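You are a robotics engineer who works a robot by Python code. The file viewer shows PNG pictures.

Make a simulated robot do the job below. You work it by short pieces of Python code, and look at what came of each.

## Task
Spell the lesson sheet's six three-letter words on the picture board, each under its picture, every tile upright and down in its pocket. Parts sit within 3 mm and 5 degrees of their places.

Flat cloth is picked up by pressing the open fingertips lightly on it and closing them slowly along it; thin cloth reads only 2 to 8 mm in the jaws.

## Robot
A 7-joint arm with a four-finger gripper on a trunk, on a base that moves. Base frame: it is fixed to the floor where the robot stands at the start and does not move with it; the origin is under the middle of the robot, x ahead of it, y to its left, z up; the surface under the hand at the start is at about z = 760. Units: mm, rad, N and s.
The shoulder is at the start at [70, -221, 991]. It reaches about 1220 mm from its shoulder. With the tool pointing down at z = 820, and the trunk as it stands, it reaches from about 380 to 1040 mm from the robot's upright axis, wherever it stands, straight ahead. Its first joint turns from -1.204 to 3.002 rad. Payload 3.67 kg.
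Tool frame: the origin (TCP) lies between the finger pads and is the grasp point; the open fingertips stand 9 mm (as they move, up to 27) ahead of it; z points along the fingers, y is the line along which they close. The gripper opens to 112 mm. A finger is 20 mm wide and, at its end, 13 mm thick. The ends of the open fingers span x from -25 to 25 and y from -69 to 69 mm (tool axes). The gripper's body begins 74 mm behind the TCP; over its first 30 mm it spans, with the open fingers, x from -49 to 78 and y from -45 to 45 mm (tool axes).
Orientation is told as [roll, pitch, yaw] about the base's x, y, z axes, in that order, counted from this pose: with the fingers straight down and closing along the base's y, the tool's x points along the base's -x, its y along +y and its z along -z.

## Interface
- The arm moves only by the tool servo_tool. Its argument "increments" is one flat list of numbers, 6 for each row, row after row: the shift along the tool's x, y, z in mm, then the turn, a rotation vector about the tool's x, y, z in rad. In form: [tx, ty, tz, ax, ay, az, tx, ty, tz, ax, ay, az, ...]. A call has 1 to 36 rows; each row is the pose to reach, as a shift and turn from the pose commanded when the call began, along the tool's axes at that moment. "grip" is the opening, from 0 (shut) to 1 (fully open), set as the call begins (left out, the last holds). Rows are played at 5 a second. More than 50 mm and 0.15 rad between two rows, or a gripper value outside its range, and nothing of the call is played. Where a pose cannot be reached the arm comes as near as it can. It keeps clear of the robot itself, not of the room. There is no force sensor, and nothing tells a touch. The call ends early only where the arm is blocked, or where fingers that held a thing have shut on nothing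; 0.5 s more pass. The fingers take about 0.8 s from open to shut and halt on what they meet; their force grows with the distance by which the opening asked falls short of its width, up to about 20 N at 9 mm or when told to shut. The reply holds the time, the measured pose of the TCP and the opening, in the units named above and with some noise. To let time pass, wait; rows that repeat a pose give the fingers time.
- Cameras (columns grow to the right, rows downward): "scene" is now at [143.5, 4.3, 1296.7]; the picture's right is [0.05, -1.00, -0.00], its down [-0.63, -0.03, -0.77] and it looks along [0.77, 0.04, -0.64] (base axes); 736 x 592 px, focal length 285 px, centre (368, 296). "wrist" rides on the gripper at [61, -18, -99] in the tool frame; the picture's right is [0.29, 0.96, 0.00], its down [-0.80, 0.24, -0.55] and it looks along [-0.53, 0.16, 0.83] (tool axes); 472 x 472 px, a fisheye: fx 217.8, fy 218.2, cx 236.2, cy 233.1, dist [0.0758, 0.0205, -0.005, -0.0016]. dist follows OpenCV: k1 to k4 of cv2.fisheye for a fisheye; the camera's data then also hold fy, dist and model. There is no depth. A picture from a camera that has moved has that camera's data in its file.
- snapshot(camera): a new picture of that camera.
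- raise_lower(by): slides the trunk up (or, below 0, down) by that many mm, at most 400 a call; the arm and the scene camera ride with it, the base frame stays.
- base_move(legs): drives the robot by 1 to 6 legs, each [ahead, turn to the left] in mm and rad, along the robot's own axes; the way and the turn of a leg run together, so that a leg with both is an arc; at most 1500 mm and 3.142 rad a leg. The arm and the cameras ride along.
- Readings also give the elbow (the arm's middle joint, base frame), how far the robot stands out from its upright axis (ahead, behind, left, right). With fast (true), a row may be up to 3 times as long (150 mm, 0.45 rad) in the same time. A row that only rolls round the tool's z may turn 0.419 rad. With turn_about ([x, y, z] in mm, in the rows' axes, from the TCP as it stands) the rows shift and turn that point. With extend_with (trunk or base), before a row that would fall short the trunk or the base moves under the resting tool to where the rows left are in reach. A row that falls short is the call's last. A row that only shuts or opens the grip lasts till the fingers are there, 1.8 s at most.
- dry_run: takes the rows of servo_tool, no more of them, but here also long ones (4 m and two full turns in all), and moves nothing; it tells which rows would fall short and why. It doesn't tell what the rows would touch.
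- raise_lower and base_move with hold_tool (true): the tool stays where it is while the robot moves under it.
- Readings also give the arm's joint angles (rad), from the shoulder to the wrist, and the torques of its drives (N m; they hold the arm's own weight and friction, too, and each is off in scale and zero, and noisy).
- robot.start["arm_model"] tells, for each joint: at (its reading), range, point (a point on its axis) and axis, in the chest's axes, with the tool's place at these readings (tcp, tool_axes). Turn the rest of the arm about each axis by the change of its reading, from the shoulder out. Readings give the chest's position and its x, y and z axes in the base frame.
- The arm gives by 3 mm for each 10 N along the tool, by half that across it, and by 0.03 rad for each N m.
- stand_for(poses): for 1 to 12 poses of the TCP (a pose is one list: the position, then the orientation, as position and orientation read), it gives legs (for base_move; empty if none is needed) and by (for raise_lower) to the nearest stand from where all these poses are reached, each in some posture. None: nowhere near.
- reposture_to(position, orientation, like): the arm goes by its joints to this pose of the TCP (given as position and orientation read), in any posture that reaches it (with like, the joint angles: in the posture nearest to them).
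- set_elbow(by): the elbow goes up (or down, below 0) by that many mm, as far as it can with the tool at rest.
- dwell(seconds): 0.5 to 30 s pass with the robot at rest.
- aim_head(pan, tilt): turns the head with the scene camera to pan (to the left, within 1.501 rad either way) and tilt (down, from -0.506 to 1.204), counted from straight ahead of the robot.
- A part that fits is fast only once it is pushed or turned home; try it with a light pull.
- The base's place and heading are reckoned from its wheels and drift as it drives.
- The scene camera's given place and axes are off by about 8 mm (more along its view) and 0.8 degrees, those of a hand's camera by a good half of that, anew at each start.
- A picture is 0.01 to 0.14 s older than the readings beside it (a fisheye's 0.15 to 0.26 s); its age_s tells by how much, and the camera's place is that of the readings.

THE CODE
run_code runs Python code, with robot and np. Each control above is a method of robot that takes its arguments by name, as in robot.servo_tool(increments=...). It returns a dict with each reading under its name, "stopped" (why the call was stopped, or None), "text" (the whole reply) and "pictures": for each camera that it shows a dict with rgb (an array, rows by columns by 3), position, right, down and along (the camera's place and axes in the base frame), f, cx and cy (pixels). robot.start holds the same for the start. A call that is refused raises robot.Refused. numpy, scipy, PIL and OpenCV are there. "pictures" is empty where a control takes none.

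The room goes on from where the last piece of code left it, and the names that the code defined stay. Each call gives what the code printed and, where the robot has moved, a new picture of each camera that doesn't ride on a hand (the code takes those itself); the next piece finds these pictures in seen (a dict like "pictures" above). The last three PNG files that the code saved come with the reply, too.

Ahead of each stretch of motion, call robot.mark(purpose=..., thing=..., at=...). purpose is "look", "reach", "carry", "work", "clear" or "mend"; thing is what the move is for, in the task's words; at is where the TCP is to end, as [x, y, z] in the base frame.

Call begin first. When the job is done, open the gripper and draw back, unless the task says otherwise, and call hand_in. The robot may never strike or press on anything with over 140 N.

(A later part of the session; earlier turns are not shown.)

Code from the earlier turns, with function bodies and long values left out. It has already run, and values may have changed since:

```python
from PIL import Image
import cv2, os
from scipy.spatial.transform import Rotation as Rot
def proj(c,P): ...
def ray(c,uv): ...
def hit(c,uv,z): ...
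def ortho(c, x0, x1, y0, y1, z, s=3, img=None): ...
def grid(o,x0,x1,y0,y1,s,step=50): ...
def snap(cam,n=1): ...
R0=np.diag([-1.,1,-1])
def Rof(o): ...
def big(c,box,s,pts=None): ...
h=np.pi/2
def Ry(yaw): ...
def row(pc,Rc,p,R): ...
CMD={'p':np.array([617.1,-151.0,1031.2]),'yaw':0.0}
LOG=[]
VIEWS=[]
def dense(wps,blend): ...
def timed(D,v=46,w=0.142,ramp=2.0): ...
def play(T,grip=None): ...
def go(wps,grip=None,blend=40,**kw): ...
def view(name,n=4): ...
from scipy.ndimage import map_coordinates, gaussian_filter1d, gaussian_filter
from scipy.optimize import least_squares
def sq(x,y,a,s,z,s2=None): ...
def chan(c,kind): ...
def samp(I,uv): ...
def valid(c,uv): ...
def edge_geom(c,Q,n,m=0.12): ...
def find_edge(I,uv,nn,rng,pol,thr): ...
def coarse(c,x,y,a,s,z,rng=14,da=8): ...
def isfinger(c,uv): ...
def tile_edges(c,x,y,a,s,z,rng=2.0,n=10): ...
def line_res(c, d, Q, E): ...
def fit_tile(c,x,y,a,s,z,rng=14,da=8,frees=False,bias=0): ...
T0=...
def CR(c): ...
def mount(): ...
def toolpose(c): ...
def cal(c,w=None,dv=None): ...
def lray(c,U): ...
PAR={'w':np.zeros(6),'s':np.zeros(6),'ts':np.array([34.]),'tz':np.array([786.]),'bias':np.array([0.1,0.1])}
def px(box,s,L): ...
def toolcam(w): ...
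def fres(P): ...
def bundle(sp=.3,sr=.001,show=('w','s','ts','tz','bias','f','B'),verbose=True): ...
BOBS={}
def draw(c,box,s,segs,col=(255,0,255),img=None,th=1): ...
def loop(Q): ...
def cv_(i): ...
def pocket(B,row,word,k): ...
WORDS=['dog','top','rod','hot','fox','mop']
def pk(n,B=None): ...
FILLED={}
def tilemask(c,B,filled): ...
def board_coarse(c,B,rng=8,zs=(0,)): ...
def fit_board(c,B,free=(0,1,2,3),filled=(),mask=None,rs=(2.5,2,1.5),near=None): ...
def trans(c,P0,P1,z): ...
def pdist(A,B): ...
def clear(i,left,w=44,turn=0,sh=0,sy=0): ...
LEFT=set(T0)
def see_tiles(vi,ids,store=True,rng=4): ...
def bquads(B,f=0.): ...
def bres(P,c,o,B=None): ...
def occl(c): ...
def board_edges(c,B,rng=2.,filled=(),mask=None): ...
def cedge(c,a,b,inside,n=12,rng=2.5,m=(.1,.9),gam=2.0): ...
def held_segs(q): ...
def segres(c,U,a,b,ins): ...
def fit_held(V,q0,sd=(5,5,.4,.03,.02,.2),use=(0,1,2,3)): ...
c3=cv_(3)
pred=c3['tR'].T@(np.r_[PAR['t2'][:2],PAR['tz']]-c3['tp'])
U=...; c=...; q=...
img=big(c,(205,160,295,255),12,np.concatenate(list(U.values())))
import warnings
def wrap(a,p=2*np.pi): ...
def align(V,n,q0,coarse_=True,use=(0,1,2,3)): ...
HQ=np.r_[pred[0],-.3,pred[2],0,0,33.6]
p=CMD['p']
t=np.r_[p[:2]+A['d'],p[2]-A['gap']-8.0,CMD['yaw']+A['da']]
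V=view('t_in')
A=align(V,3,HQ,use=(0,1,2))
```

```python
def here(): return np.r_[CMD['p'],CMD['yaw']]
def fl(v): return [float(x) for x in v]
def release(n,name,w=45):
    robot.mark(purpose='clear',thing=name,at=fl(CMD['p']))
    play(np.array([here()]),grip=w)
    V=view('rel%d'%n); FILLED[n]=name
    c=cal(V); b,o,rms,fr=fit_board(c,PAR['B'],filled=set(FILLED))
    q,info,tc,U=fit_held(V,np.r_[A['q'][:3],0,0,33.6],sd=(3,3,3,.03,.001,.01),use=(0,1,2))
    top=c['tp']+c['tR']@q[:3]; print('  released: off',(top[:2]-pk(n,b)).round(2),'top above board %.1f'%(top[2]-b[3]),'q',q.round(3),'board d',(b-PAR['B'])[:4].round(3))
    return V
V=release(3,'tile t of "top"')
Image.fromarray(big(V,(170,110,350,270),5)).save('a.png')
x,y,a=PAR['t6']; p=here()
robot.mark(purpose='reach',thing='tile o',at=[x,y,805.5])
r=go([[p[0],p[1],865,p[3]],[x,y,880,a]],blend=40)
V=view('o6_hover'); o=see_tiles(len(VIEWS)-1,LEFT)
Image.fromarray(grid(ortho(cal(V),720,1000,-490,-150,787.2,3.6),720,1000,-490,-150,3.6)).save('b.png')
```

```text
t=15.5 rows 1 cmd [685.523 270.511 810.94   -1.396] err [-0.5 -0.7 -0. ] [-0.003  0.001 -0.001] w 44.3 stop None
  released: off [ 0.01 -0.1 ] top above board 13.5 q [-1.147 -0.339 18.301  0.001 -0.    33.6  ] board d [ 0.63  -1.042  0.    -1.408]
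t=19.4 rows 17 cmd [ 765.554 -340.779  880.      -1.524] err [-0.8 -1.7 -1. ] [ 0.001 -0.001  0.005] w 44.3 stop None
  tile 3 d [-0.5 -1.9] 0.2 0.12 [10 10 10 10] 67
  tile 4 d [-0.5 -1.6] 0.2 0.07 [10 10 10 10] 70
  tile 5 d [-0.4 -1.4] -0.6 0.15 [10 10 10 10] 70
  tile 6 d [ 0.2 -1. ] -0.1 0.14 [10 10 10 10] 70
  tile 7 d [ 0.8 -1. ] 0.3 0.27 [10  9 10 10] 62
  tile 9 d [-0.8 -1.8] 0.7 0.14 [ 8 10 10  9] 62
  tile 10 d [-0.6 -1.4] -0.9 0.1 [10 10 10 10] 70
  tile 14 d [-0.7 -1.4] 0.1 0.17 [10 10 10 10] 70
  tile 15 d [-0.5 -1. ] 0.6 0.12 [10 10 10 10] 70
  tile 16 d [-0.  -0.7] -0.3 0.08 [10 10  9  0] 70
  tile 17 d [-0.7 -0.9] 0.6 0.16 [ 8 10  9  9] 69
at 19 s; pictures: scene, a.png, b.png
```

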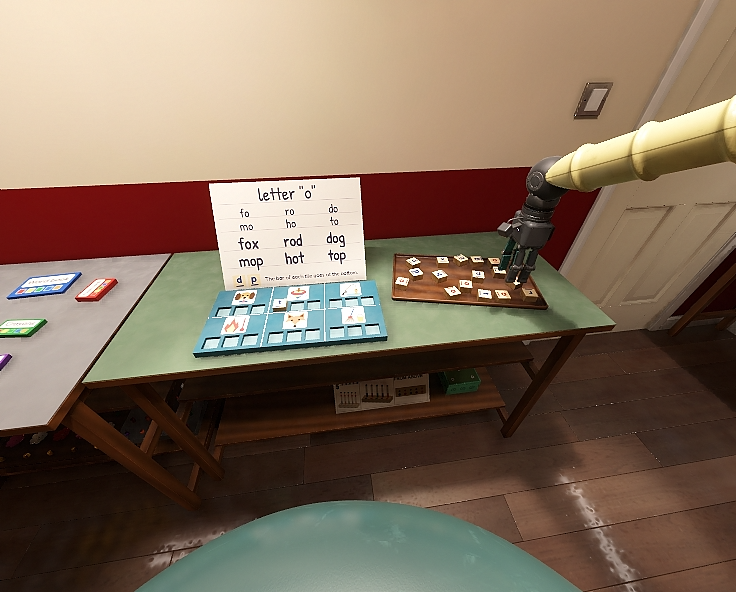

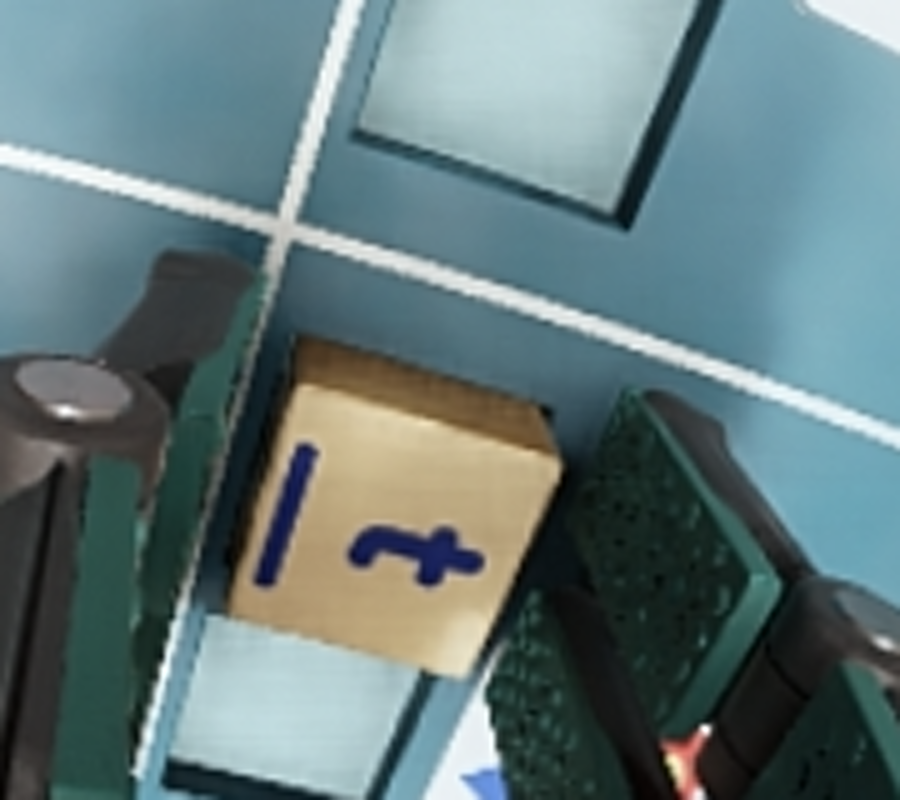

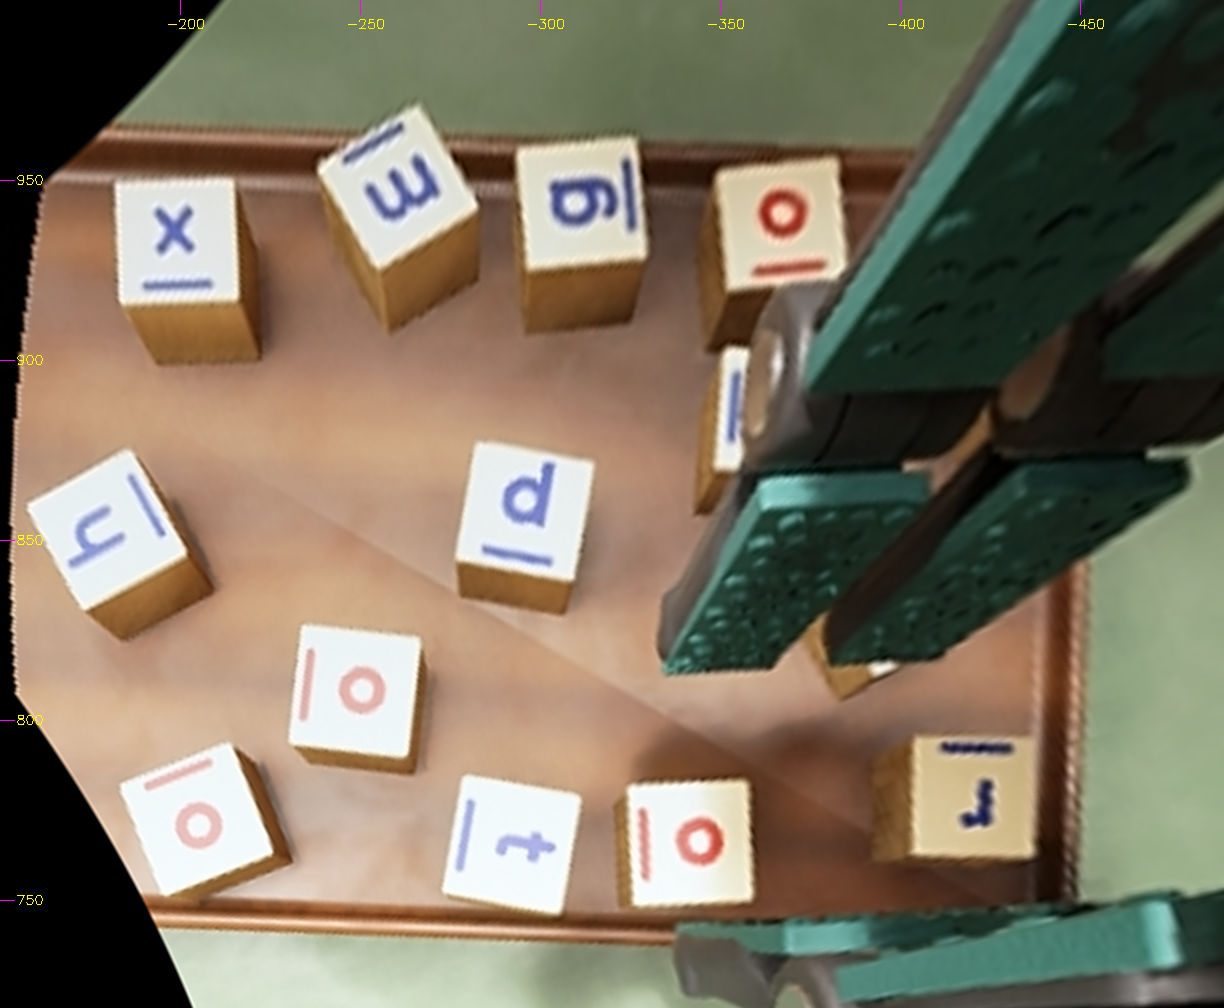

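```python
for i,l in {5:'t',7:'r',10:'d',16:'g'}.items(): T0[i]=(l,)+T0[i][1:]
bundle(sp=.6,verbose=False,show=('w','ts','tz','B'))
print('tp-reading',np.mean([toolpose(v)[0]-v['rd']['position'] for v in VIEWS],0),'tp-cmd',[(cv_(i)['tp']-VIEWS[i]['cmd'][:3]).round(1) for i in range(len(VIEWS)) if 'v%d'%i in PAR])
def timed2(D,v=48,w=0.146,v0=9,v1=7):
    d=np.diff(D,axis=0); ds=np.linalg.norm(d[:,:3],axis=1); s=np.cumsum(ds)-ds/2; L=ds.sum()
    vv=np.minimum(v,np.minimum(v0+.7*s,v1+.55*(L-s))); c=np.maximum(ds/vv,np.abs(d[:,3])/w)+1e-9
    u=np.r_[0,np.cumsum(c)]; n=int(np.ceil(u[-1])); q=np.arange(1,n+1)/n*u[-1]
    return np.stack([np.interp(q,u,D[:,j]) for j in range(4)],1)
SH=np.array([[843,48],[765,460]]),np.array([[843,48],[1027,83]])
def sheet_dist(P):
    out=[]
    for a,b in SH:
        t=np.clip((P[:,:2]-a)@(b-a)/((b-a)@(b-a)),0,1); out.append(np.linalg.norm(P[:,:2]-a-t[:,None]*(b-a),axis=1))
    return np.min(out,0)
def arc(t,z0=868,z1=868):
    p=here(); t=np.array(t,float); a=np.r_[p[:2],z0,p[3]]; b=np.r_[t[:2],z1,t[3]]; W=[p,a,b,t]; bl=[38,38]
    d=b[:2]-a[:2]; k=np.clip((SH[0][0]-a[:2])@d/(d@d),0,1); m=a+(b-a)*k; e=m[:2]-SH[0][0]
    if 0<k<1 and (np.linalg.norm(e)<125 or e@[-1,-1]<0):
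        nrm=np.array([d[1],-d[0]])/np.linalg.norm(d); nrm*=np.sign(nrm@[-1,-1]); m[:2]=SH[0][0]+nrm*135; W=[p,a,m,b,t]; bl=[38,90,38]
    T=timed2(dense(W,bl)); sd=sheet_dist(T).min(); assert sd>100,sd
    return T
def check(T):
    assert len(T)<=36,len(T)
    Rc=Ry(CMD['yaw']); rows=sum([list(Rc.T@(t[:3]-CMD['p']))+[0,0,-(t[3]-CMD['yaw'])] for t in T],[])
    d=robot.dry_run(increments=fl(rows)); assert 'every row is in reach' in d['text'],d['text']
    return T
POFF=np.array([.6,1.2]); GZ=805.3; BOFF=np.array([0.9,1.4]); S={}
def reach(i,deg,w=45,sh=(0,0),direct=False,z=None):
    x,y,a=PAR['t%d'%i]; yaw=np.radians(deg)+wrap(a-np.radians(deg),h)
    xy=np.array([x,y])+POFF+(Ry(yaw)@np.r_[sh,0])[:2]; t=np.r_[xy,GZ if z is None else z,yaw]; S.update(i=i,rel=a-yaw,name='tile '+T0[i][0])
    robot.mark(purpose='reach',thing=S['name'],at=fl(np.r_[xy,GZ]))
    T=timed2(dense([here(),np.r_[xy,min(838,CMD['p'][2]-8),yaw],t],15)) if direct else arc(t,z1=868 if z is None else max(868,z+1))
    play(check(T),grip=w)
    V=view('at%d'%i); c=cal(V); o=see_tiles(len(VIEWS)-1,LEFT)
    if i in o: x,y,a=o[i]['q'][:3]
    S['pred']=c['tR'].T@(np.r_[x,y,PAR['tz']]-c['tp']); print('  tile in tool',S['pred'].round(1)); return V
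def close():
    assert np.abs(S['pred'][1])<4 and np.abs(S['pred'][0])<7.5 and 16<S['pred'][2]<21.5
    r=play(np.array([here()]),grip=26); assert 32<r['width']<36.5
    V=view('closed%d'%S['i']); LEFT.discard(S['i'])
    q,info,_,_=fit_held(V,np.r_[S['pred'][0],-.45,S['pred'][2],0,0,33.3],sd=(3,.5,.7,.01,.002,.15),use=(0,1,2)); q[5]=33.6; S['q']=q; print('  held',q.round(3),info); return V
def carry(n):
    global A
    assert WORDS[n//3][n%3]==T0[S['i']][0] and n not in FILLED
    yaw=wrap(PAR['B'][2]-S['rel']); S['n']=n; S['name']='tile %s of "%s"'%(T0[S['i']][0],WORDS[n//3])
    xy=pk(n)+BOFF-(Ry(yaw)@np.r_[S['q'][:2],0])[:2]; z=PAR['B'][3]+S['q'][2]+20
    robot.mark(purpose='carry',thing=S['name'],at=fl(np.r_[xy,z-7.5]))
    play(check(arc(np.r_[xy,z+6,yaw],z1=875)))
    V=view('over%d'%n); A=align(V,n,np.r_[S['q'][0],-.45,S['q'][2],0,0,33.6]); A['vi']=len(VIEWS)-1; return V
def crop(V,s=4): return big(V,(160,110,360,290),s)
V1=reach(6,-87,direct=True); V2=close(); V3=carry(10)
Image.fromarray(np.hstack([crop(V1),crop(V3)])).save('a.png')
```

```text
w [-1.1272 -6.6912  0.636   0.0074  0.0023 -0.0037] +- [0.2614 0.1803 0.8172 0.0006 0.0005 0.0011]
ts [33.076] +- [0.0602]
tz [787.4745] +- [0.8412]
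B [586.0427 205.7824   0.1733 781.236   43.9803 147.9983 108.0894  35.6415   8.0806  52.8987  58.1792  33.7921] +- [0.3843 0.3782 0.0011 0.8381 0.0586 0.175  0.1399 0.0628 0.1243 0.0771 0.0863 0.133 ]
rms 0.5011581348745604
tp-reading [-0.1676 -0.8668  0.6558] tp-cmd [array([-0.1, -0.8,  0.8]), array([ 0.1, -1. ,  0.6]), array([-0.1, -1.8,  0.4]), array([-0.2, -1.7,  0.5]), array([-0.4, -1.8,  1.5]), array([ 0.1, -1.6,  0.7]), array([-0.9, -1.2,  0.2])]
t=20.9 rows 5 cmd [ 766.381 -339.731  805.3     -1.528] err [ 0.5 -3.2 -0.6] [ 0.003 -0.002 -0.002] w 44.3 stop None
  tile 4 d [0.1 0.2] -0.1 0.22 [10 10 10 10] 70
  tile 5 d [0.  0.1] 0.2 0.3 [10 10 10 10] 70
  tile 6 d [0.2 0.1] -0.4 0.25 [10  3 10 10] 70
  tile 7 d [0.8 0.4] -0.5 0.16 [10 10  7 10] 44
  tile 10 d [0.2 0.1] 0.1 0.19 [10 10 10 10] 70
  tile 16 d [ 0.4 -0. ] -0.7 0.06 [10 10  7  0] 70
  tile 17 d [ 0.5 -0.2] -0.3 0.07 [ 0 10 10  8] 70
  tile in tool [ 0.7  0.6 18.3]
t=21.4 rows 1 cmd [ 766.381 -339.731  805.3     -1.528] err [-0.9 -0.2 -0.7] [ 0.003 -0.002 -0.   ] w 34.2 stop None
  held [ 0.073 -0.472 17.975  0.001 -0.    33.6  ] [(14, 0.02, 0.15), (14, 0.01, 0.18), (14, -0.03, 0.17)]
t=26.1 rows 21 cmd [561.414 353.441 825.211   0.173] err [-0.2  0.9  0.9] [ 0.002 -0.001 -0.003] w 34.2 stop None
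  board d [ 0.279  0.503 -0.003 -0.866] rms 0.18 in 1.00 n 255 | held [ 0.093 -0.712 18.022 -0.009 -0.001 33.59 ] [(14, -0.04, 0.28), (14, -0.0, 0.22), (14, 0.06, 0.41), (12, -0.01, 0.18)]
  need [ 0.03 -0.51] turn -0.0093 gap 7.2 tilt [0.0024 0.0046]
at 26 s; pictures: scene, a.png
```

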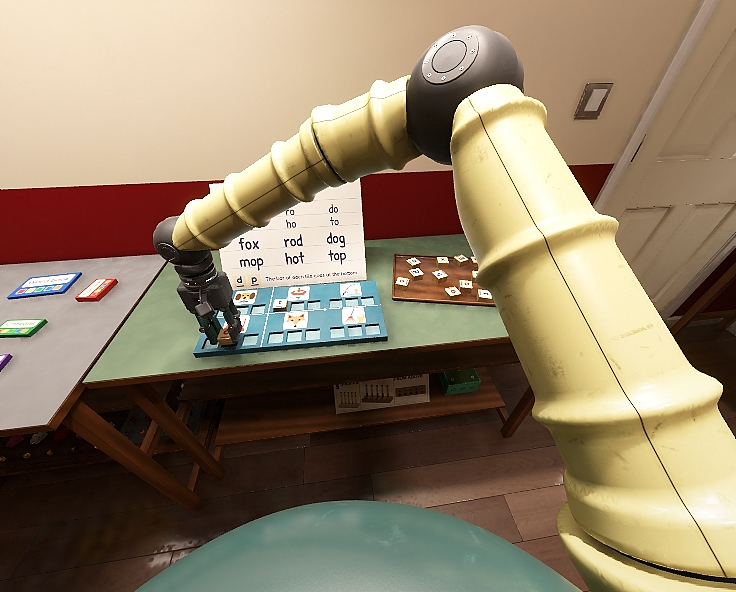

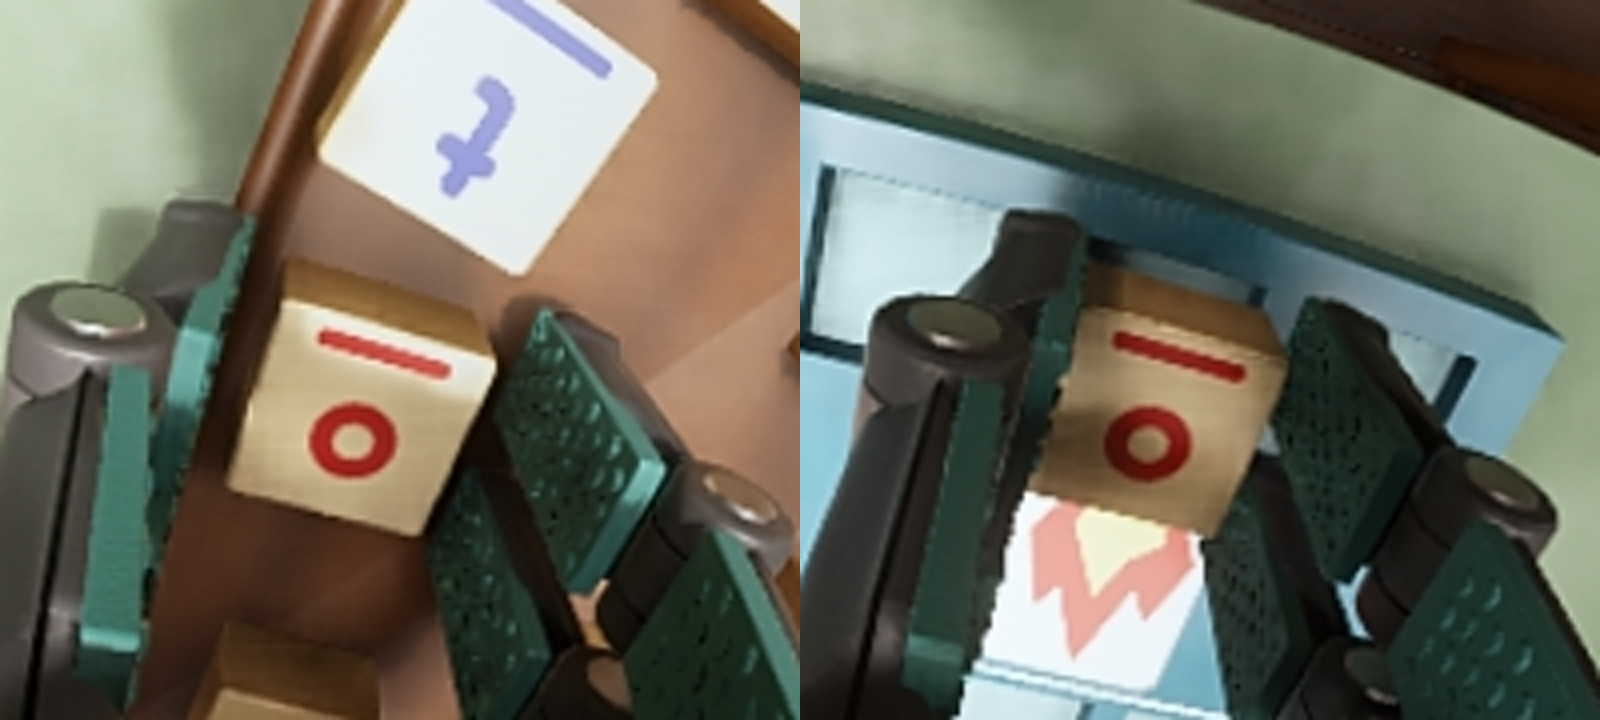

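```python
def align(V,n,q0,coarse_=True,use=(0,1,2,3),sdz=.4):
    c=cal(V); B=PAR['B']
    b,o,rms,fr=fit_board(c,B,filled=set(FILLED),rs=(3.5,2.5,2,1.5))
    q,info,tc,U=fit_held(V,q0,sd=(3,.12,sdz,.003,.01,.15),use=use)
    R=c['tR']@Rot.from_euler('zy',[q[3],q[4]]).as_matrix(); bot=c['tp']+c['tR']@q[:3]+R@[0,0,20]
    d=pk(n,b)-bot[:2]; da=wrap(b[2]-np.arctan2(R[1,1],R[0,1]),h); gap=bot[2]-b[3]
    print('  board d',(b-B)[:4].round(3),'rms %.2f in %.2f n %d'%(rms,fr,len(o['T'])),'| held',q[:5].round(3),[i[1] for i in info])
    print('  need',d.round(2),'turn %.4f gap %.1f'%(da,gap),'tilt',R[:2,2].round(4))
    return dict(d=d,da=da,gap=gap,q=q,o=o,b=b,rms=rms,fr=fr,c=c,info=info)
def insert():
    global A
    n=S['n']; assert A['rms']<.3 and A['fr']>.85 and abs(A['da'])<.03 and np.linalg.norm(A['d'])<6 and 3<A['gap']<10
    if np.linalg.norm(A['d'])>2.5:
        p=here(); play(np.array([np.r_[p[:2]+A['d'],p[2]-A['gap']+3.5,p[3]+A['da']]])); A=align(view('over%d'%n),n,A['q'])
    p=here(); xy=p[:2]+A['d']; yw=p[3]+A['da']; zb=p[2]-A['gap']; q=A['q']
    play(np.array([np.r_[xy,zb+g,yw] for g in(min(4,A['gap']-1),1,-3,-7.3)]))
    V=view('in%d'%n); A=align(V,n,q,use=(0,1,2),sdz=2)
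    assert A['gap']<-5.3 and abs(A['q'][2]-q[2])<1.5 and abs(A['q'][0]-q[0])<1,'not down'
    return release(n,S['name'])
A=align(V3,10,np.r_[S['q'][0],-.45,S['q'][2],0,0,33.6]); BOBS[len(VIEWS)-1]=A['o']
V0=insert(); GZ=805.6
V1=reach(3,112); close(); V3=carry(4)
Image.fromarray(np.hstack([crop(V0,2.6),crop(V1,2.6),crop(V3,2.6)])).save('a.png')
```

```text
board d [ 0.279  0.503 -0.003 -0.867] rms 0.18 in 1.00 n 255 | held [ 0.029 -0.598 18.2   -0.002 -0.001] [0.01, 0.08, -0.05, 0.03]
  need [-0.03 -0.64] turn -0.0025 gap 7.1 tilt [0.0031 0.0047]
t=27.1 rows 4 cmd [561.385 352.806 810.845   0.171] err [ 0.  -1.4  0.4] [ 0.007 -0.002  0.001] w 34.2 stop None
  board d [ 0.416  0.138 -0.    -3.576] rms 0.19 in 1.00 n 220 | held [ 0.018 -0.589 18.164 -0.004 -0.001] [-0.0, -0.03, -0.0]
  need [0.08 0.54] turn -0.0040 gap -4.3 tilt [0.002  0.0077]
Traceback (most recent call last):
  File "code22", line 22, in <module>
    V0=insert(); GZ=805.6
  File "code22", line 19, in insert
    assert A['gap']<-5.3 and abs(A['q'][2]-q[2])<1.5 and abs(A['q'][0]-q[0])<1,'not down'
           ^^^^^^^^^^^^^^^^^^^^^^^^^^^^^^^^^^^^^^^^^^^^^^^^^^^^^^^^^^^^^^^^^^^
AssertionError: not down
at 27 s; pictures: scene
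```

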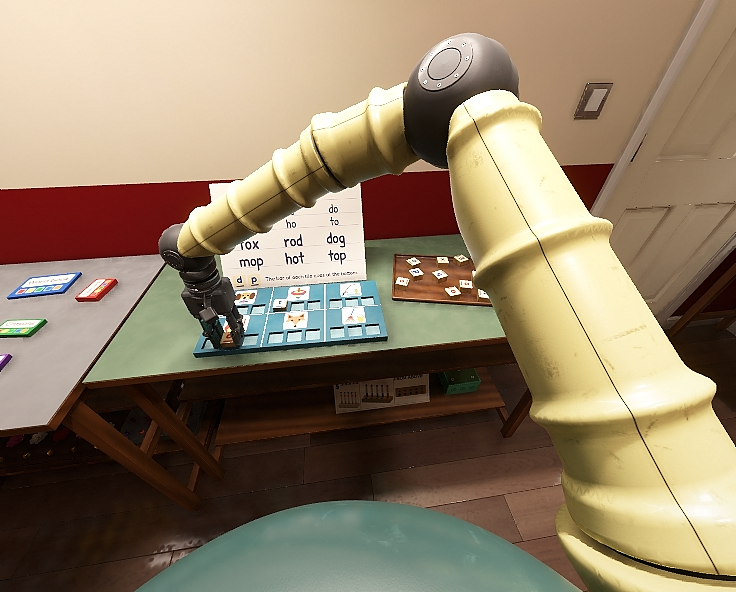

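```python
print([l[1]['joint torques'] for l in LOG[-2:]],[l[1]['chest position'] for l in LOG[-2:]],[l[1]['joint angles'] for l in LOG[-2:]])
Vo=VIEWS[-1]; V=view('in10b'); A=align(V,10,S['q'],use=(0,1,2),sdz=2); print(Vo['position'],V['position'])
Image.fromarray(np.hstack([big(Vo,(200,150,310,260),7),big(V,(200,150,310,260),7)])).save('a.png')
Image.fromarray(big(V,(0,60,472,400),3,A['o']['U'])).save('b.png')
```

```text
[[34.7, 13.77, 15.1, -14.77, -0.16, -0.05, 0.04], [34.35, 13.58, 13.74, -12.96, -0.13, -0.87, -0.05]] [[-0.1, -0.4, 991.4], [0.1, -0.4, 991.4]] [[2.173, -0.227, 1.105, 1.576, -0.89, -1.058, 1.302], [2.164, -0.23, 1.087, 1.585, -0.897, -1.033, 1.306]]
  board d [ 0.437  0.121 -0.001 -3.591] rms 0.18 in 1.00 n 220 | held [-0.127 -0.487 18.45  -0.001 -0.003] [-0.01, 0.01, -0.02]
  need [-0.04  0.4 ] turn -0.0013 gap -4.5 tilt [0.0039 0.0081]
[503.4 322.1 910.7] [503.4 322.1 910.7]
at 27 s; pictures: a.png, b.png
```

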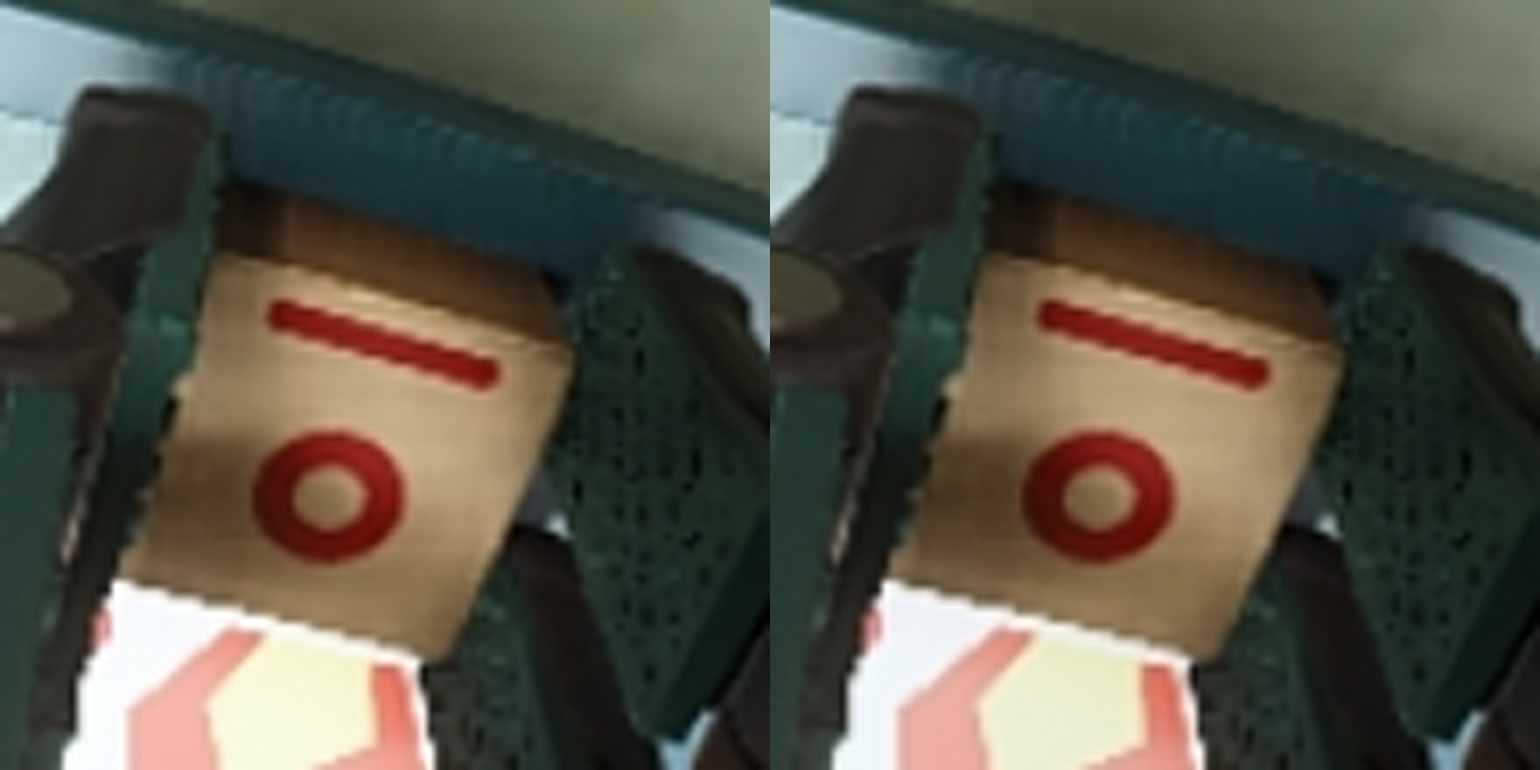

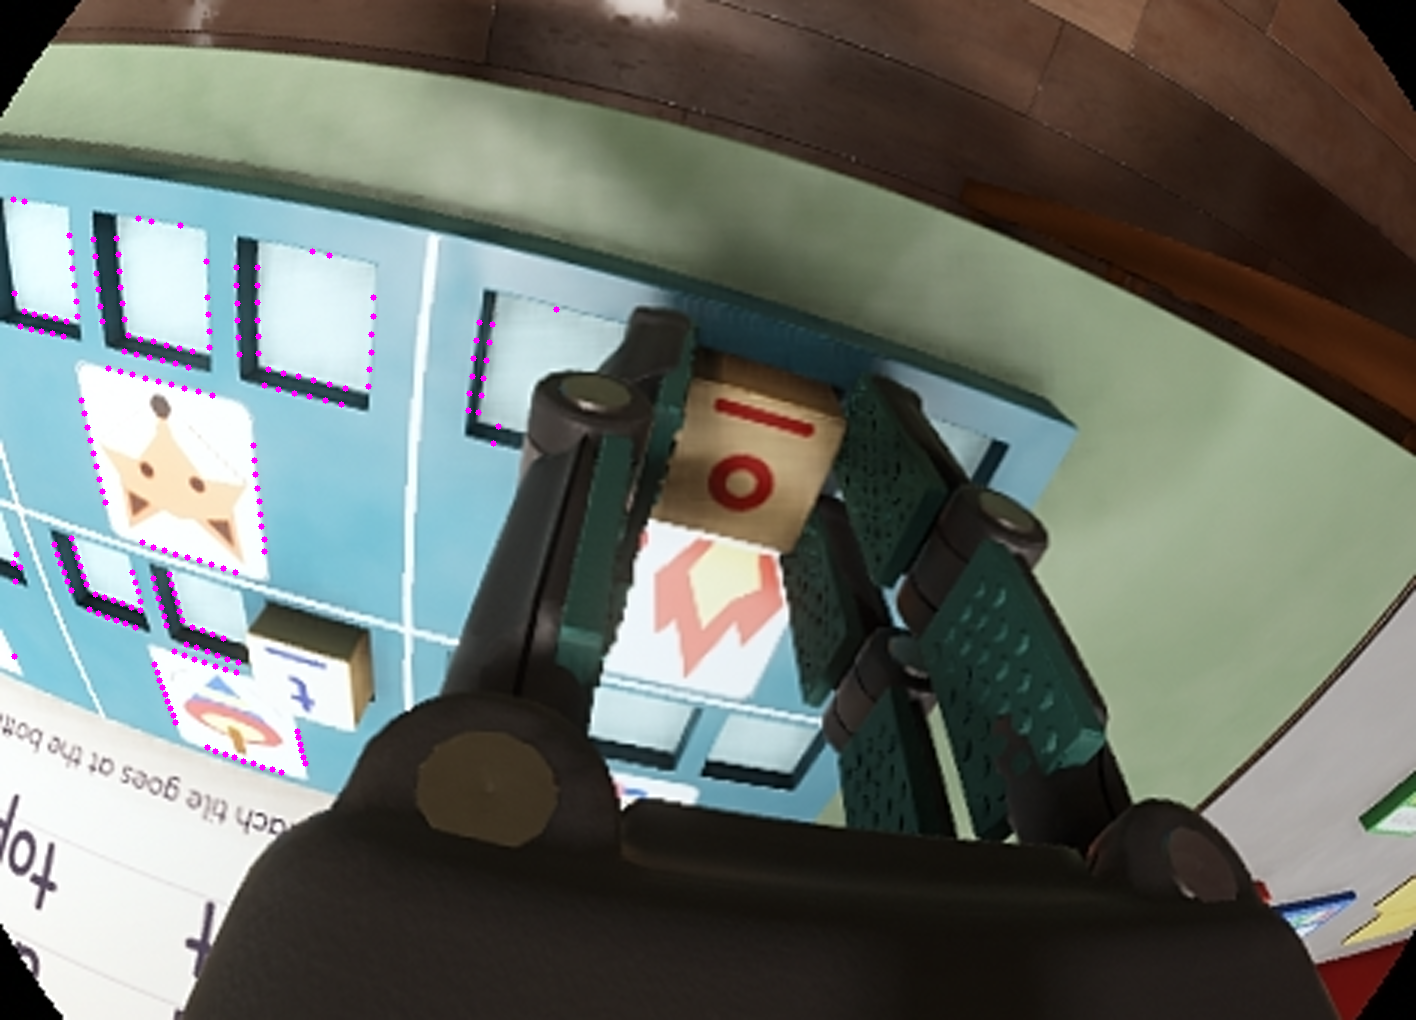

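```python
def pose6(V,filled=None,B=None,sr=.006):
    B=PAR['B'] if B is None else B; filled=set(FILLED) if filled is None else filled; dv=np.zeros(6)
    for rr in(4,3,2,1.5):
        o=board_edges(cal(V,dv=dv),B,rr,filled)
        s=least_squares(lambda x:np.r_[bres(PAR,cal(V,dv=x),o,B),x[3:5]/sr*.3],dv,loss='soft_l1',f_scale=.3,x_scale=[1,1,1,.005,.005,.005]); dv=s.x
    res=s.fun[:-2]; k=np.abs(res)<.8; o={a:v[k] for a,v in o.items()}
    return cal(V,dv=dv),dv,o,np.sqrt(np.mean(res[k]**2)),k.mean(),np.sqrt(np.diag(np.linalg.inv(s.jac.T@s.jac)))*.35
for i,V in enumerate(VIEWS):
    if V['cmd'][1]>0:
        c,dv,o,rms,fr,sd=pose6(V,{3}); print(i,V['name'],'dv',dv.round(4),'rms %.2f %.2f'%(rms,fr),'sd',sd[:3].round(2),'tp-cmd',(c['tp']-V['cmd'][:3]).round(2),'z %.1f'%c['tp'][2],Rot.from_matrix(c['tR']@R0).as_euler('xyz').round(4))
```

```text
4 t_hover dv [ 0.3674 -0.4596 -0.3229  0.0003  0.0027 -0.0002] rms 0.16 1.00 sd [0.1  0.07 0.09] tp-cmd [-0.26 -1.76  1.39] z 836.4 [-0.0041  0.0001 -1.3905]
5 t_low dv [-0.2631  0.5309  0.2008 -0.0005  0.0028  0.0008] rms 0.17 1.00 sd [0.08 0.06 0.09] tp-cmd [ 0.14 -1.61  0.64] z 821.8 [-0.0048 -0.0004 -1.3969]
6 t_in dv [ 0.1466  0.8928 -0.4908 -0.0007  0.0022  0.0001] rms 0.17 1.00 sd [0.07 0.05 0.08] tp-cmd [-0.07 -1.98  2.16] z 813.1 [-0.0036 -0.0006 -1.3971]
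7 rel3 dv [-0.2616  0.4866  1.0273  0.0009  0.0004 -0.0004] rms 0.16 0.99 sd [0.07 0.06 0.08] tp-cmd [-0.18 -2.    1.57] z 812.5 [-0.0029 -0.0013 -1.3978]
11 over10 dv [-0.6069 -0.3314  1.3699 -0.0001  0.0034  0.002 ] rms 0.16 1.00 sd [0.15 0.11 0.32] tp-cmd [-0.93 -0.58  1.8 ] z 827.0 [0.0045 0.0007 0.1724]
12 in10 dv [-0.2534  0.1035  3.4795 -0.003   0.0028 -0.0011] rms 0.16 1.00 sd [0.17 0.11 0.35] tp-cmd [-0.86 -1.24  4.19] z 815.0 [0.0048 0.0013 0.1723]
13 in10b dv [-0.3118  0.1085  3.4634 -0.003   0.0025 -0.0008] rms 0.15 1.00 sd [0.17 0.11 0.34] tp-cmd [-0.91 -1.24  4.17] z 815.0 [0.0047 0.0011 0.1725]
at 27 s; pictures: none, as the robot has not moved
```

```python
AM=robot.start['arm_model']
def fk(rd):
    q=np.array(rd['joint angles'])-AM['at']; R=np.eye(3); t=np.zeros(3); ax=[];pt=[]
    for j in range(7):
        a=np.array(AM['axis'][j]);a=a/np.linalg.norm(a); p=np.array(AM['point'][j]); ax.append(R@a); pt.append(R@p+t)
        Rj=Rot.from_rotvec(a*q[j]).as_matrix(); t=t+R@(p-Rj@p); R=R@Rj
    C=np.array(rd['chest axes']).T; o=np.array(rd['chest position'])
    return C@(R@AM['tcp']+t)+o,[C@a for a in ax],[C@p+o for p in pt]
def force(r1,r0):
    p,ax,pt=fk(r1); J=np.array([np.cross(a,p-[0,0,35]-o) for a,o in zip(ax,pt)])/1000; dt=np.array(r1['joint torques'])-r0['joint torques']; wg=1/np.array([.7,.7,.7,.6,.08,.08,.08])
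    return -np.linalg.lstsq(J*wg[:,None],dt*wg,rcond=None)[0]
for V in VIEWS: print(V['name'],'fk-cmd',(fk(V['rd'])[0]-V['cmd'][:3]).round(1),'read-cmd',(V['rd']['position']-V['cmd'][:3]).round(1),V['rd']['joint torques'])
print(force(VIEWS[12]['rd'],VIEWS[11]['rd']),force(VIEWS[6]['rd'],VIEWS[5]['rd']))
c=pose6(VIEWS[5],{3})[0]; q=pk(2)
c2=pose6(VIEWS[4],{3})[0]
def rect(c,q,z,s=14,r=24):
    B=PAR['B']; u=np.array([np.cos(B[2]),np.sin(B[2])]); l=np.array([-u[1],u[0]]); g=r-(np.arange(2*r*s)+.5)/s
    P=q+g[:,None,None]*u+g[None,:,None]*l; uv=proj(c,np.concatenate([P,np.full(P.shape[:2]+(1,),z)],-1)).astype(np.float32)
    return cv2.remap((255*(c['rgb']/255.)**.6).astype(np.uint8),uv[...,0],uv[...,1],cv2.INTER_CUBIC)
Image.fromarray(np.hstack([rect(c,pk(2),PAR['B'][3]),rect(c,pk(12),PAR['B'][3])])).save('a.png'); print(c['position'][:2]-pk(2))
```

```text
start fk-cmd [ 0.  -1.6  0.1] read-cmd [0. 0. 0.] [23.71, 0.57, 2.63, -21.76, -0.14, -0.06, -0.1]
t_high fk-cmd [ 0.9 -0.8  0.3] read-cmd [ 1.3 -0.4  0.7] [37.2, -2.38, 10.4, -17.85, -0.1, -0.04, -0.05]
t_grasp fk-cmd [ 0.8 -2.2 -0.3] read-cmd [-0.2 -1.4 -0.2] [39.32, -0.91, 10.32, -15.63, -0.1, -0.02, -0.02]
t_closed fk-cmd [ 0.7 -1.5 -0.1] read-cmd [ 0.1 -0.9  0.2] [39.96, -2.08, 10.56, -16.66, -0.12, -0.14, -0.03]
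t_hover fk-cmd [-0.3  0.3  0.2] read-cmd [-0.  -0.6  1.3] [37.42, 14.03, 10.06, -18.71, -0.2, -0.05, 0.01]
t_low fk-cmd [ 1.1  0.3 -0.5] read-cmd [-0.1 -0.3 -0.6] [37.95, 13.67, 9.33, -18.13, -0.22, 0.0, -0.04]
t_in fk-cmd [ 1.4 -0.8  0.5] read-cmd [ 0.2 -1.4  1.7] [36.66, 13.43, 8.73, -18.57, -0.14, 0.14, 0.04]
rel3 fk-cmd [ 1.2 -0.4  0.7] read-cmd [-0.5 -0.7 -0. ] [36.85, 13.56, 9.29, -17.9, -0.09, -0.05, -0.08]
o6_hover fk-cmd [-0.9 -1.8 -1.9] read-cmd [-0.8 -1.7 -1. ] [34.17, -12.92, 13.42, -16.61, -0.14, -0.06, -0.09]
at6 fk-cmd [ 0.4 -2.3 -0. ] read-cmd [ 0.5 -3.2 -0.6] [36.65, -11.73, 13.56, -13.94, -0.08, 0.11, -0.02]
closed6 fk-cmd [-0.9 -0.9 -1. ] read-cmd [-0.9 -0.2 -0.7] [36.22, -11.6, 13.21, -14.54, -0.13, -0.16, -0.02]
over10 fk-cmd [-1.   0.4  0.4] read-cmd [-0.2  0.9  0.9] [34.7, 13.77, 15.1, -14.77, -0.16, -0.05, 0.04]
in10 fk-cmd [ 0.2 -2.   0.5] read-cmd [ 0.  -1.4  0.4] [34.35, 13.58, 13.74, -12.96, -0.13, -0.87, -0.05]
in10b fk-cmd [ 0.2 -2.   0.5] read-cmd [ 0.  -1.4  0.4] [34.35, 13.58, 13.74, -12.96, -0.13, -0.87, -0.05]
[0.574  3.1395 1.2874] [-0.1392 -0.5837  1.319 ]
[-23.1038  -2.79  ]
at 27 s; pictures: a.png
```

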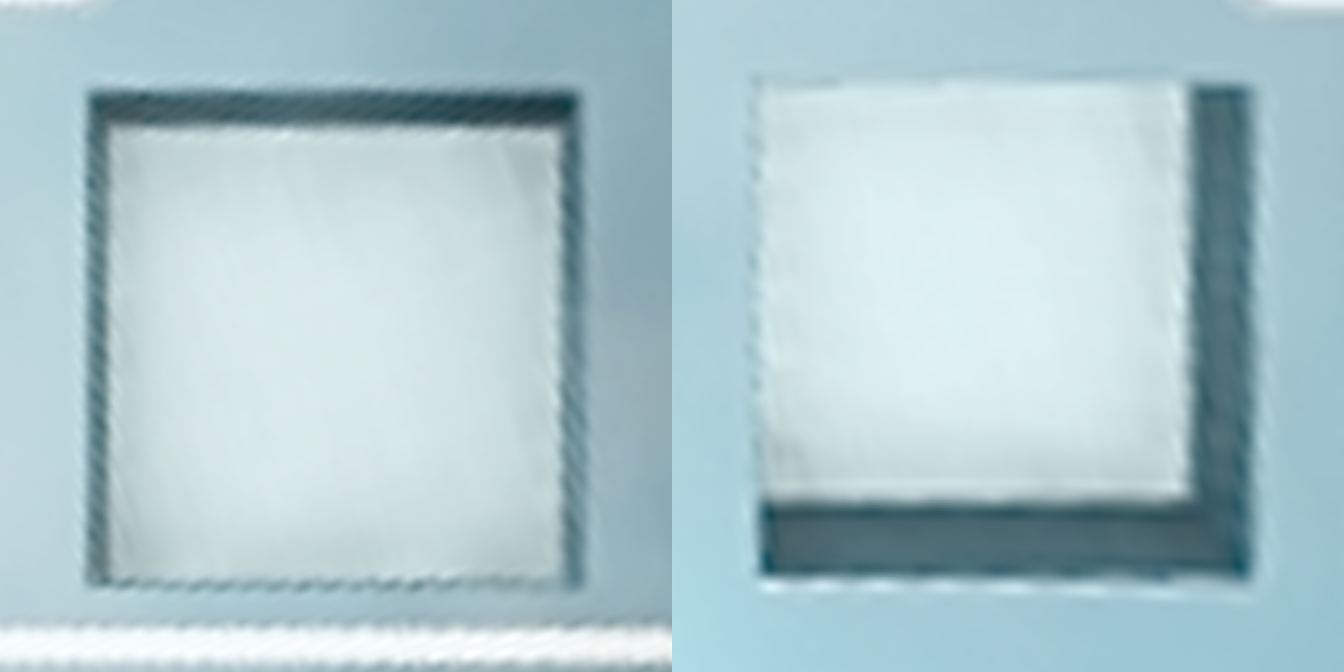

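```python
print([(V['name'],V['age_s']) for V in VIEWS])
V0=release(10,S['name'])
c,dv,o,rms,fr,sd=pose6(V0); print(dv,c['tp'],V0['rd']['joint torques'])
Image.fromarray(big(V0,(190,150,320,260),7)).save('a.png')
```

```text
[('start', 0.181), ('t_high', 0.179), ('t_grasp', 0.163), ('t_closed', 0.167), ('t_hover', 0.171), ('t_low', 0.177), ('t_in', 0.158), ('rel3', 0.164), ('o6_hover', 0.165), ('at6', 0.172), ('closed6', 0.158), ('over10', 0.163), ('in10', 0.168), ('in10b', 0.168)]
t=27.7 rows 1 cmd [561.385 352.806 810.845   0.171] err [-1.  -1.3 -0.2] [0.    0.    0.001] w 44.6 stop None
  released: off [ 0.15 -0.94] top above board 12.6 q [ 0.13  -0.152 16.587  0.005 -0.    33.6  ] board d [-0.281  0.058 -0.002  0.582]
[0.0391 0.2471 0.277  0.0009 0.0043 0.0002] [560.7166 351.1692 811.2682] [34.82, 13.42, 15.49, -14.96, -0.1, -0.11, 0.03]
at 28 s; pictures: scene, a.png
```

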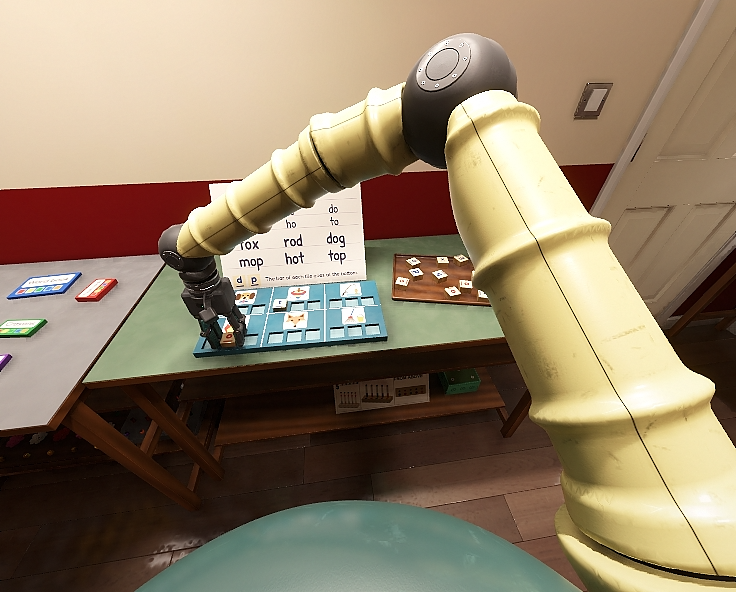

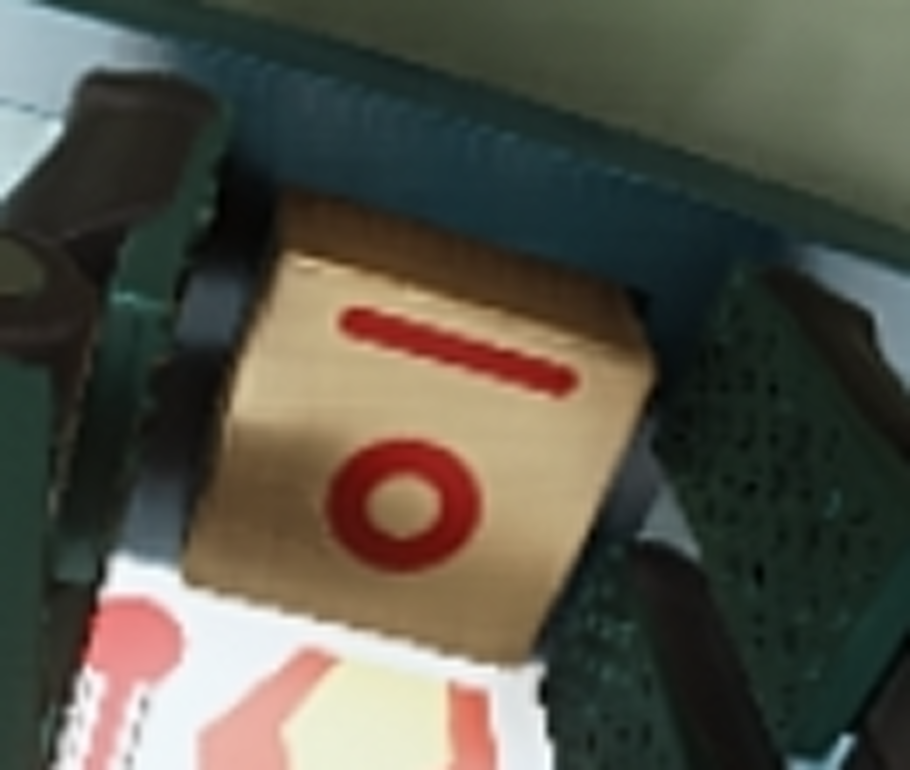

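```python
def align(V,n,q0,use=(0,1,2,3),sdz=.4):
    c,dv,o,rms,fr,sd=pose6(V); B=PAR['B']
    q,info,tc,U=fit_held(V,q0,sd=(3,.12,sdz,.003,.01,.15),use=use)
    R=c['tR']@Rot.from_euler('zy',[q[3],q[4]]).as_matrix(); bot=c['tp']+c['tR']@q[:3]+R@[0,0,20]
    d=pk(n)-bot[:2]; da=wrap(B[2]-np.arctan2(R[1,1],R[0,1]),h); gap=bot[2]-B[3]
    print('  dv',dv.round(3),'rms %.2f in %.2f n %d'%(rms,fr,len(o['T'])),'sd',sd[:3].round(2),'tp-cmd',(c['tp']-V['cmd'][:3]).round(2),'| held',q[:5].round(3),[i[1] for i in info])
    print('  need',d.round(2),'turn %.4f gap %.1f'%(da,gap))
    return dict(d=d,da=da,gap=gap,q=q,o=o,rms=rms,fr=fr,c=c,info=info,e=c['tp']-V['cmd'][:3],rd=V['rd'])
def arc(t,z0=868,z1=868,v1=6):
    p=here(); t=np.array(t,float); a=np.r_[p[:2],z0,p[3]]; b=np.r_[t[:2],z1,t[3]]; W=[p,a,b,t]; bl=[38,38]
    d=b[:2]-a[:2]; k=np.clip((SH[0][0]-a[:2])@d/(d@d),0,1); m=a+(b-a)*k; e=m[:2]-SH[0][0]
    if 0<k<1 and (np.linalg.norm(e)<125 or e@[-1,-1]<0):
        nrm=np.array([d[1],-d[0]])/np.linalg.norm(d); nrm*=np.sign(nrm@[-1,-1]); m[:2]=SH[0][0]+nrm*135; W=[p,a,m,b,t]; bl=[38,90,38]
    T=timed2(dense(W,bl),v1=v1); sd=sheet_dist(T).min(); assert sd>100,sd
    return T
BOFF=np.array([.4,1.6])
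def carry(n):
    global A
    assert WORDS[n//3][n%3]==T0[S['i']][0] and n not in FILLED
    yaw=wrap(PAR['B'][2]-S['rel']); S['n']=n; S['name']='tile %s of "%s"'%(T0[S['i']][0],WORDS[n//3])
    xy=pk(n)+BOFF-(Ry(yaw)@np.r_[S['q'][:2],0])[:2]; z=PAR['B'][3]+S['q'][2]+20
    robot.mark(purpose='carry',thing=S['name'],at=fl(np.r_[xy,z-7]))
    play(check(arc(np.r_[xy,z+5,yaw],z1=878,v1=2.5)))
    V=view('over%d'%n); A=align(V,n,np.r_[S['q'][0],-.45,S['q'][2],0,0,33.6]); A['vi']=len(VIEWS)-1; return V
def release(n,name,w=45):
    robot.mark(purpose='clear',thing=name,at=fl(CMD['p']))
    play(np.array([here()]),grip=w)
    V=view('rel%d'%n); FILLED[n]=name
    c,dv,o,rms,fr,sd=pose6(V)
    q,info,tc,U=fit_held(V,np.r_[A['q'][:3],0,0,33.6],sd=(3,3,3,.03,.001,.01),use=(0,1,2))
    top=c['tp']+c['tR']@q[:3]; S['top']=top[2]-PAR['B'][3]
    print('  released: off',(top[:2]-pk(n)).round(2),'top above board %.1f'%S['top'],'q',q[:4].round(2),'tp-cmd',(c['tp']-CMD['p']).round(2))
    return V
def insert(w=45):
    global A
    n=S['n']; assert A['rms']<.3 and A['fr']>.85 and abs(A['da'])<.03 and np.linalg.norm(A['d'])<6 and 3<A['gap']<10
    if np.linalg.norm(A['d'])>2.5:
        p=here(); play(np.array([np.r_[p[:2]+A['d'],p[2]-A['gap']+g,p[3]+A['da']] for g in(4,3)])); A=align(view('over%d'%n),n,A['q'])
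    p=here(); xy=p[:2]+A['d']; yw=p[3]+A['da']; q=A['q']; zb=PAR['B'][3]+q[2]+20-.6; r0=A['rd']
    r=play(np.array([np.r_[xy,zb+g,yw] for g in(min(3,A['gap']-1),-1.5,-5.5,-6.8)]))
    V=view('in%d'%n); A=align(V,n,q,use=(0,1,2),sdz=2); print('  force',force(r,r0).round(1))
    assert A['gap']<-4 and abs(A['q'][2]-q[2])<1.5 and abs(A['q'][0]-q[0])<1,'not down'
    V=release(n,S['name'],w); assert S['top']<15.2,'high'
    return V
GZ=805.6
V1=reach(3,112); close(); V3=carry(4)
Image.fromarray(np.hstack([crop(V1,3.5),crop(V3,3.5)])).save('a.png')
```

```text
t=32.2 rows 18 cmd [ 773.502 -202.161  805.6      1.938] err [ 1.  -0.5  0.8] [ 0.002 -0.001 -0.   ] w 44.6 stop None
  tile 1 d [0.  2.7] -0.3 0.24 [ 9  0  7 10] 40
  tile 3 d [-0.8  0.7] -0.3 0.29 [3 9 7 9] 55
  tile 4 d [-0.1  0.2] 0.0 0.38 [ 9 10  9  5] 66
  tile 5 d [-0.3 -0.4] 0.4 0.22 [10 10 10  5] 69
  tile 8 d [0.2 2.1] 0.2 0.29 [10 10 10 10] 70
  tile 9 d [0.3 1. ] 0.1 0.35 [10 10 10 10] 70
  tile 13 d [0.8 2.1] 0.0 0.19 [ 9  8 10 10] 62
  tile in tool [-0.6  1.2 20.2]
t=32.9 rows 1 cmd [ 773.502 -202.161  805.6      1.938] err [0.9 0.4 1.5] [ 0.002 -0.001 -0.   ] w 34.1 stop None
  held [ 0.101 -0.42  20.644 -0.01   0.    33.6  ] [(14, -0.1, 0.43), (14, -0.02, 0.28), (14, -0.04, 0.2)]
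t=39.2 rows 29 cmd [693.344 225.993 826.88   -1.397] err [ 0.4 -0.7  1.9] [-0.001 -0.001  0.002] w 34.1 stop None
  dv [ 0.485  0.169 -0.362  0.001  0.001  0.   ] rms 0.17 in 0.99 n 263 sd [0.1  0.07 0.1 ] tp-cmd [-0.13 -1.    1.13] | held [ 0.292 -0.512 20.707 -0.001 -0.003] [0.01, 0.03, -0.05, 0.01]
  need [-0.09 -0.62] turn -0.0036 gap 6.1
at 39 s; pictures: scene, a.png
```

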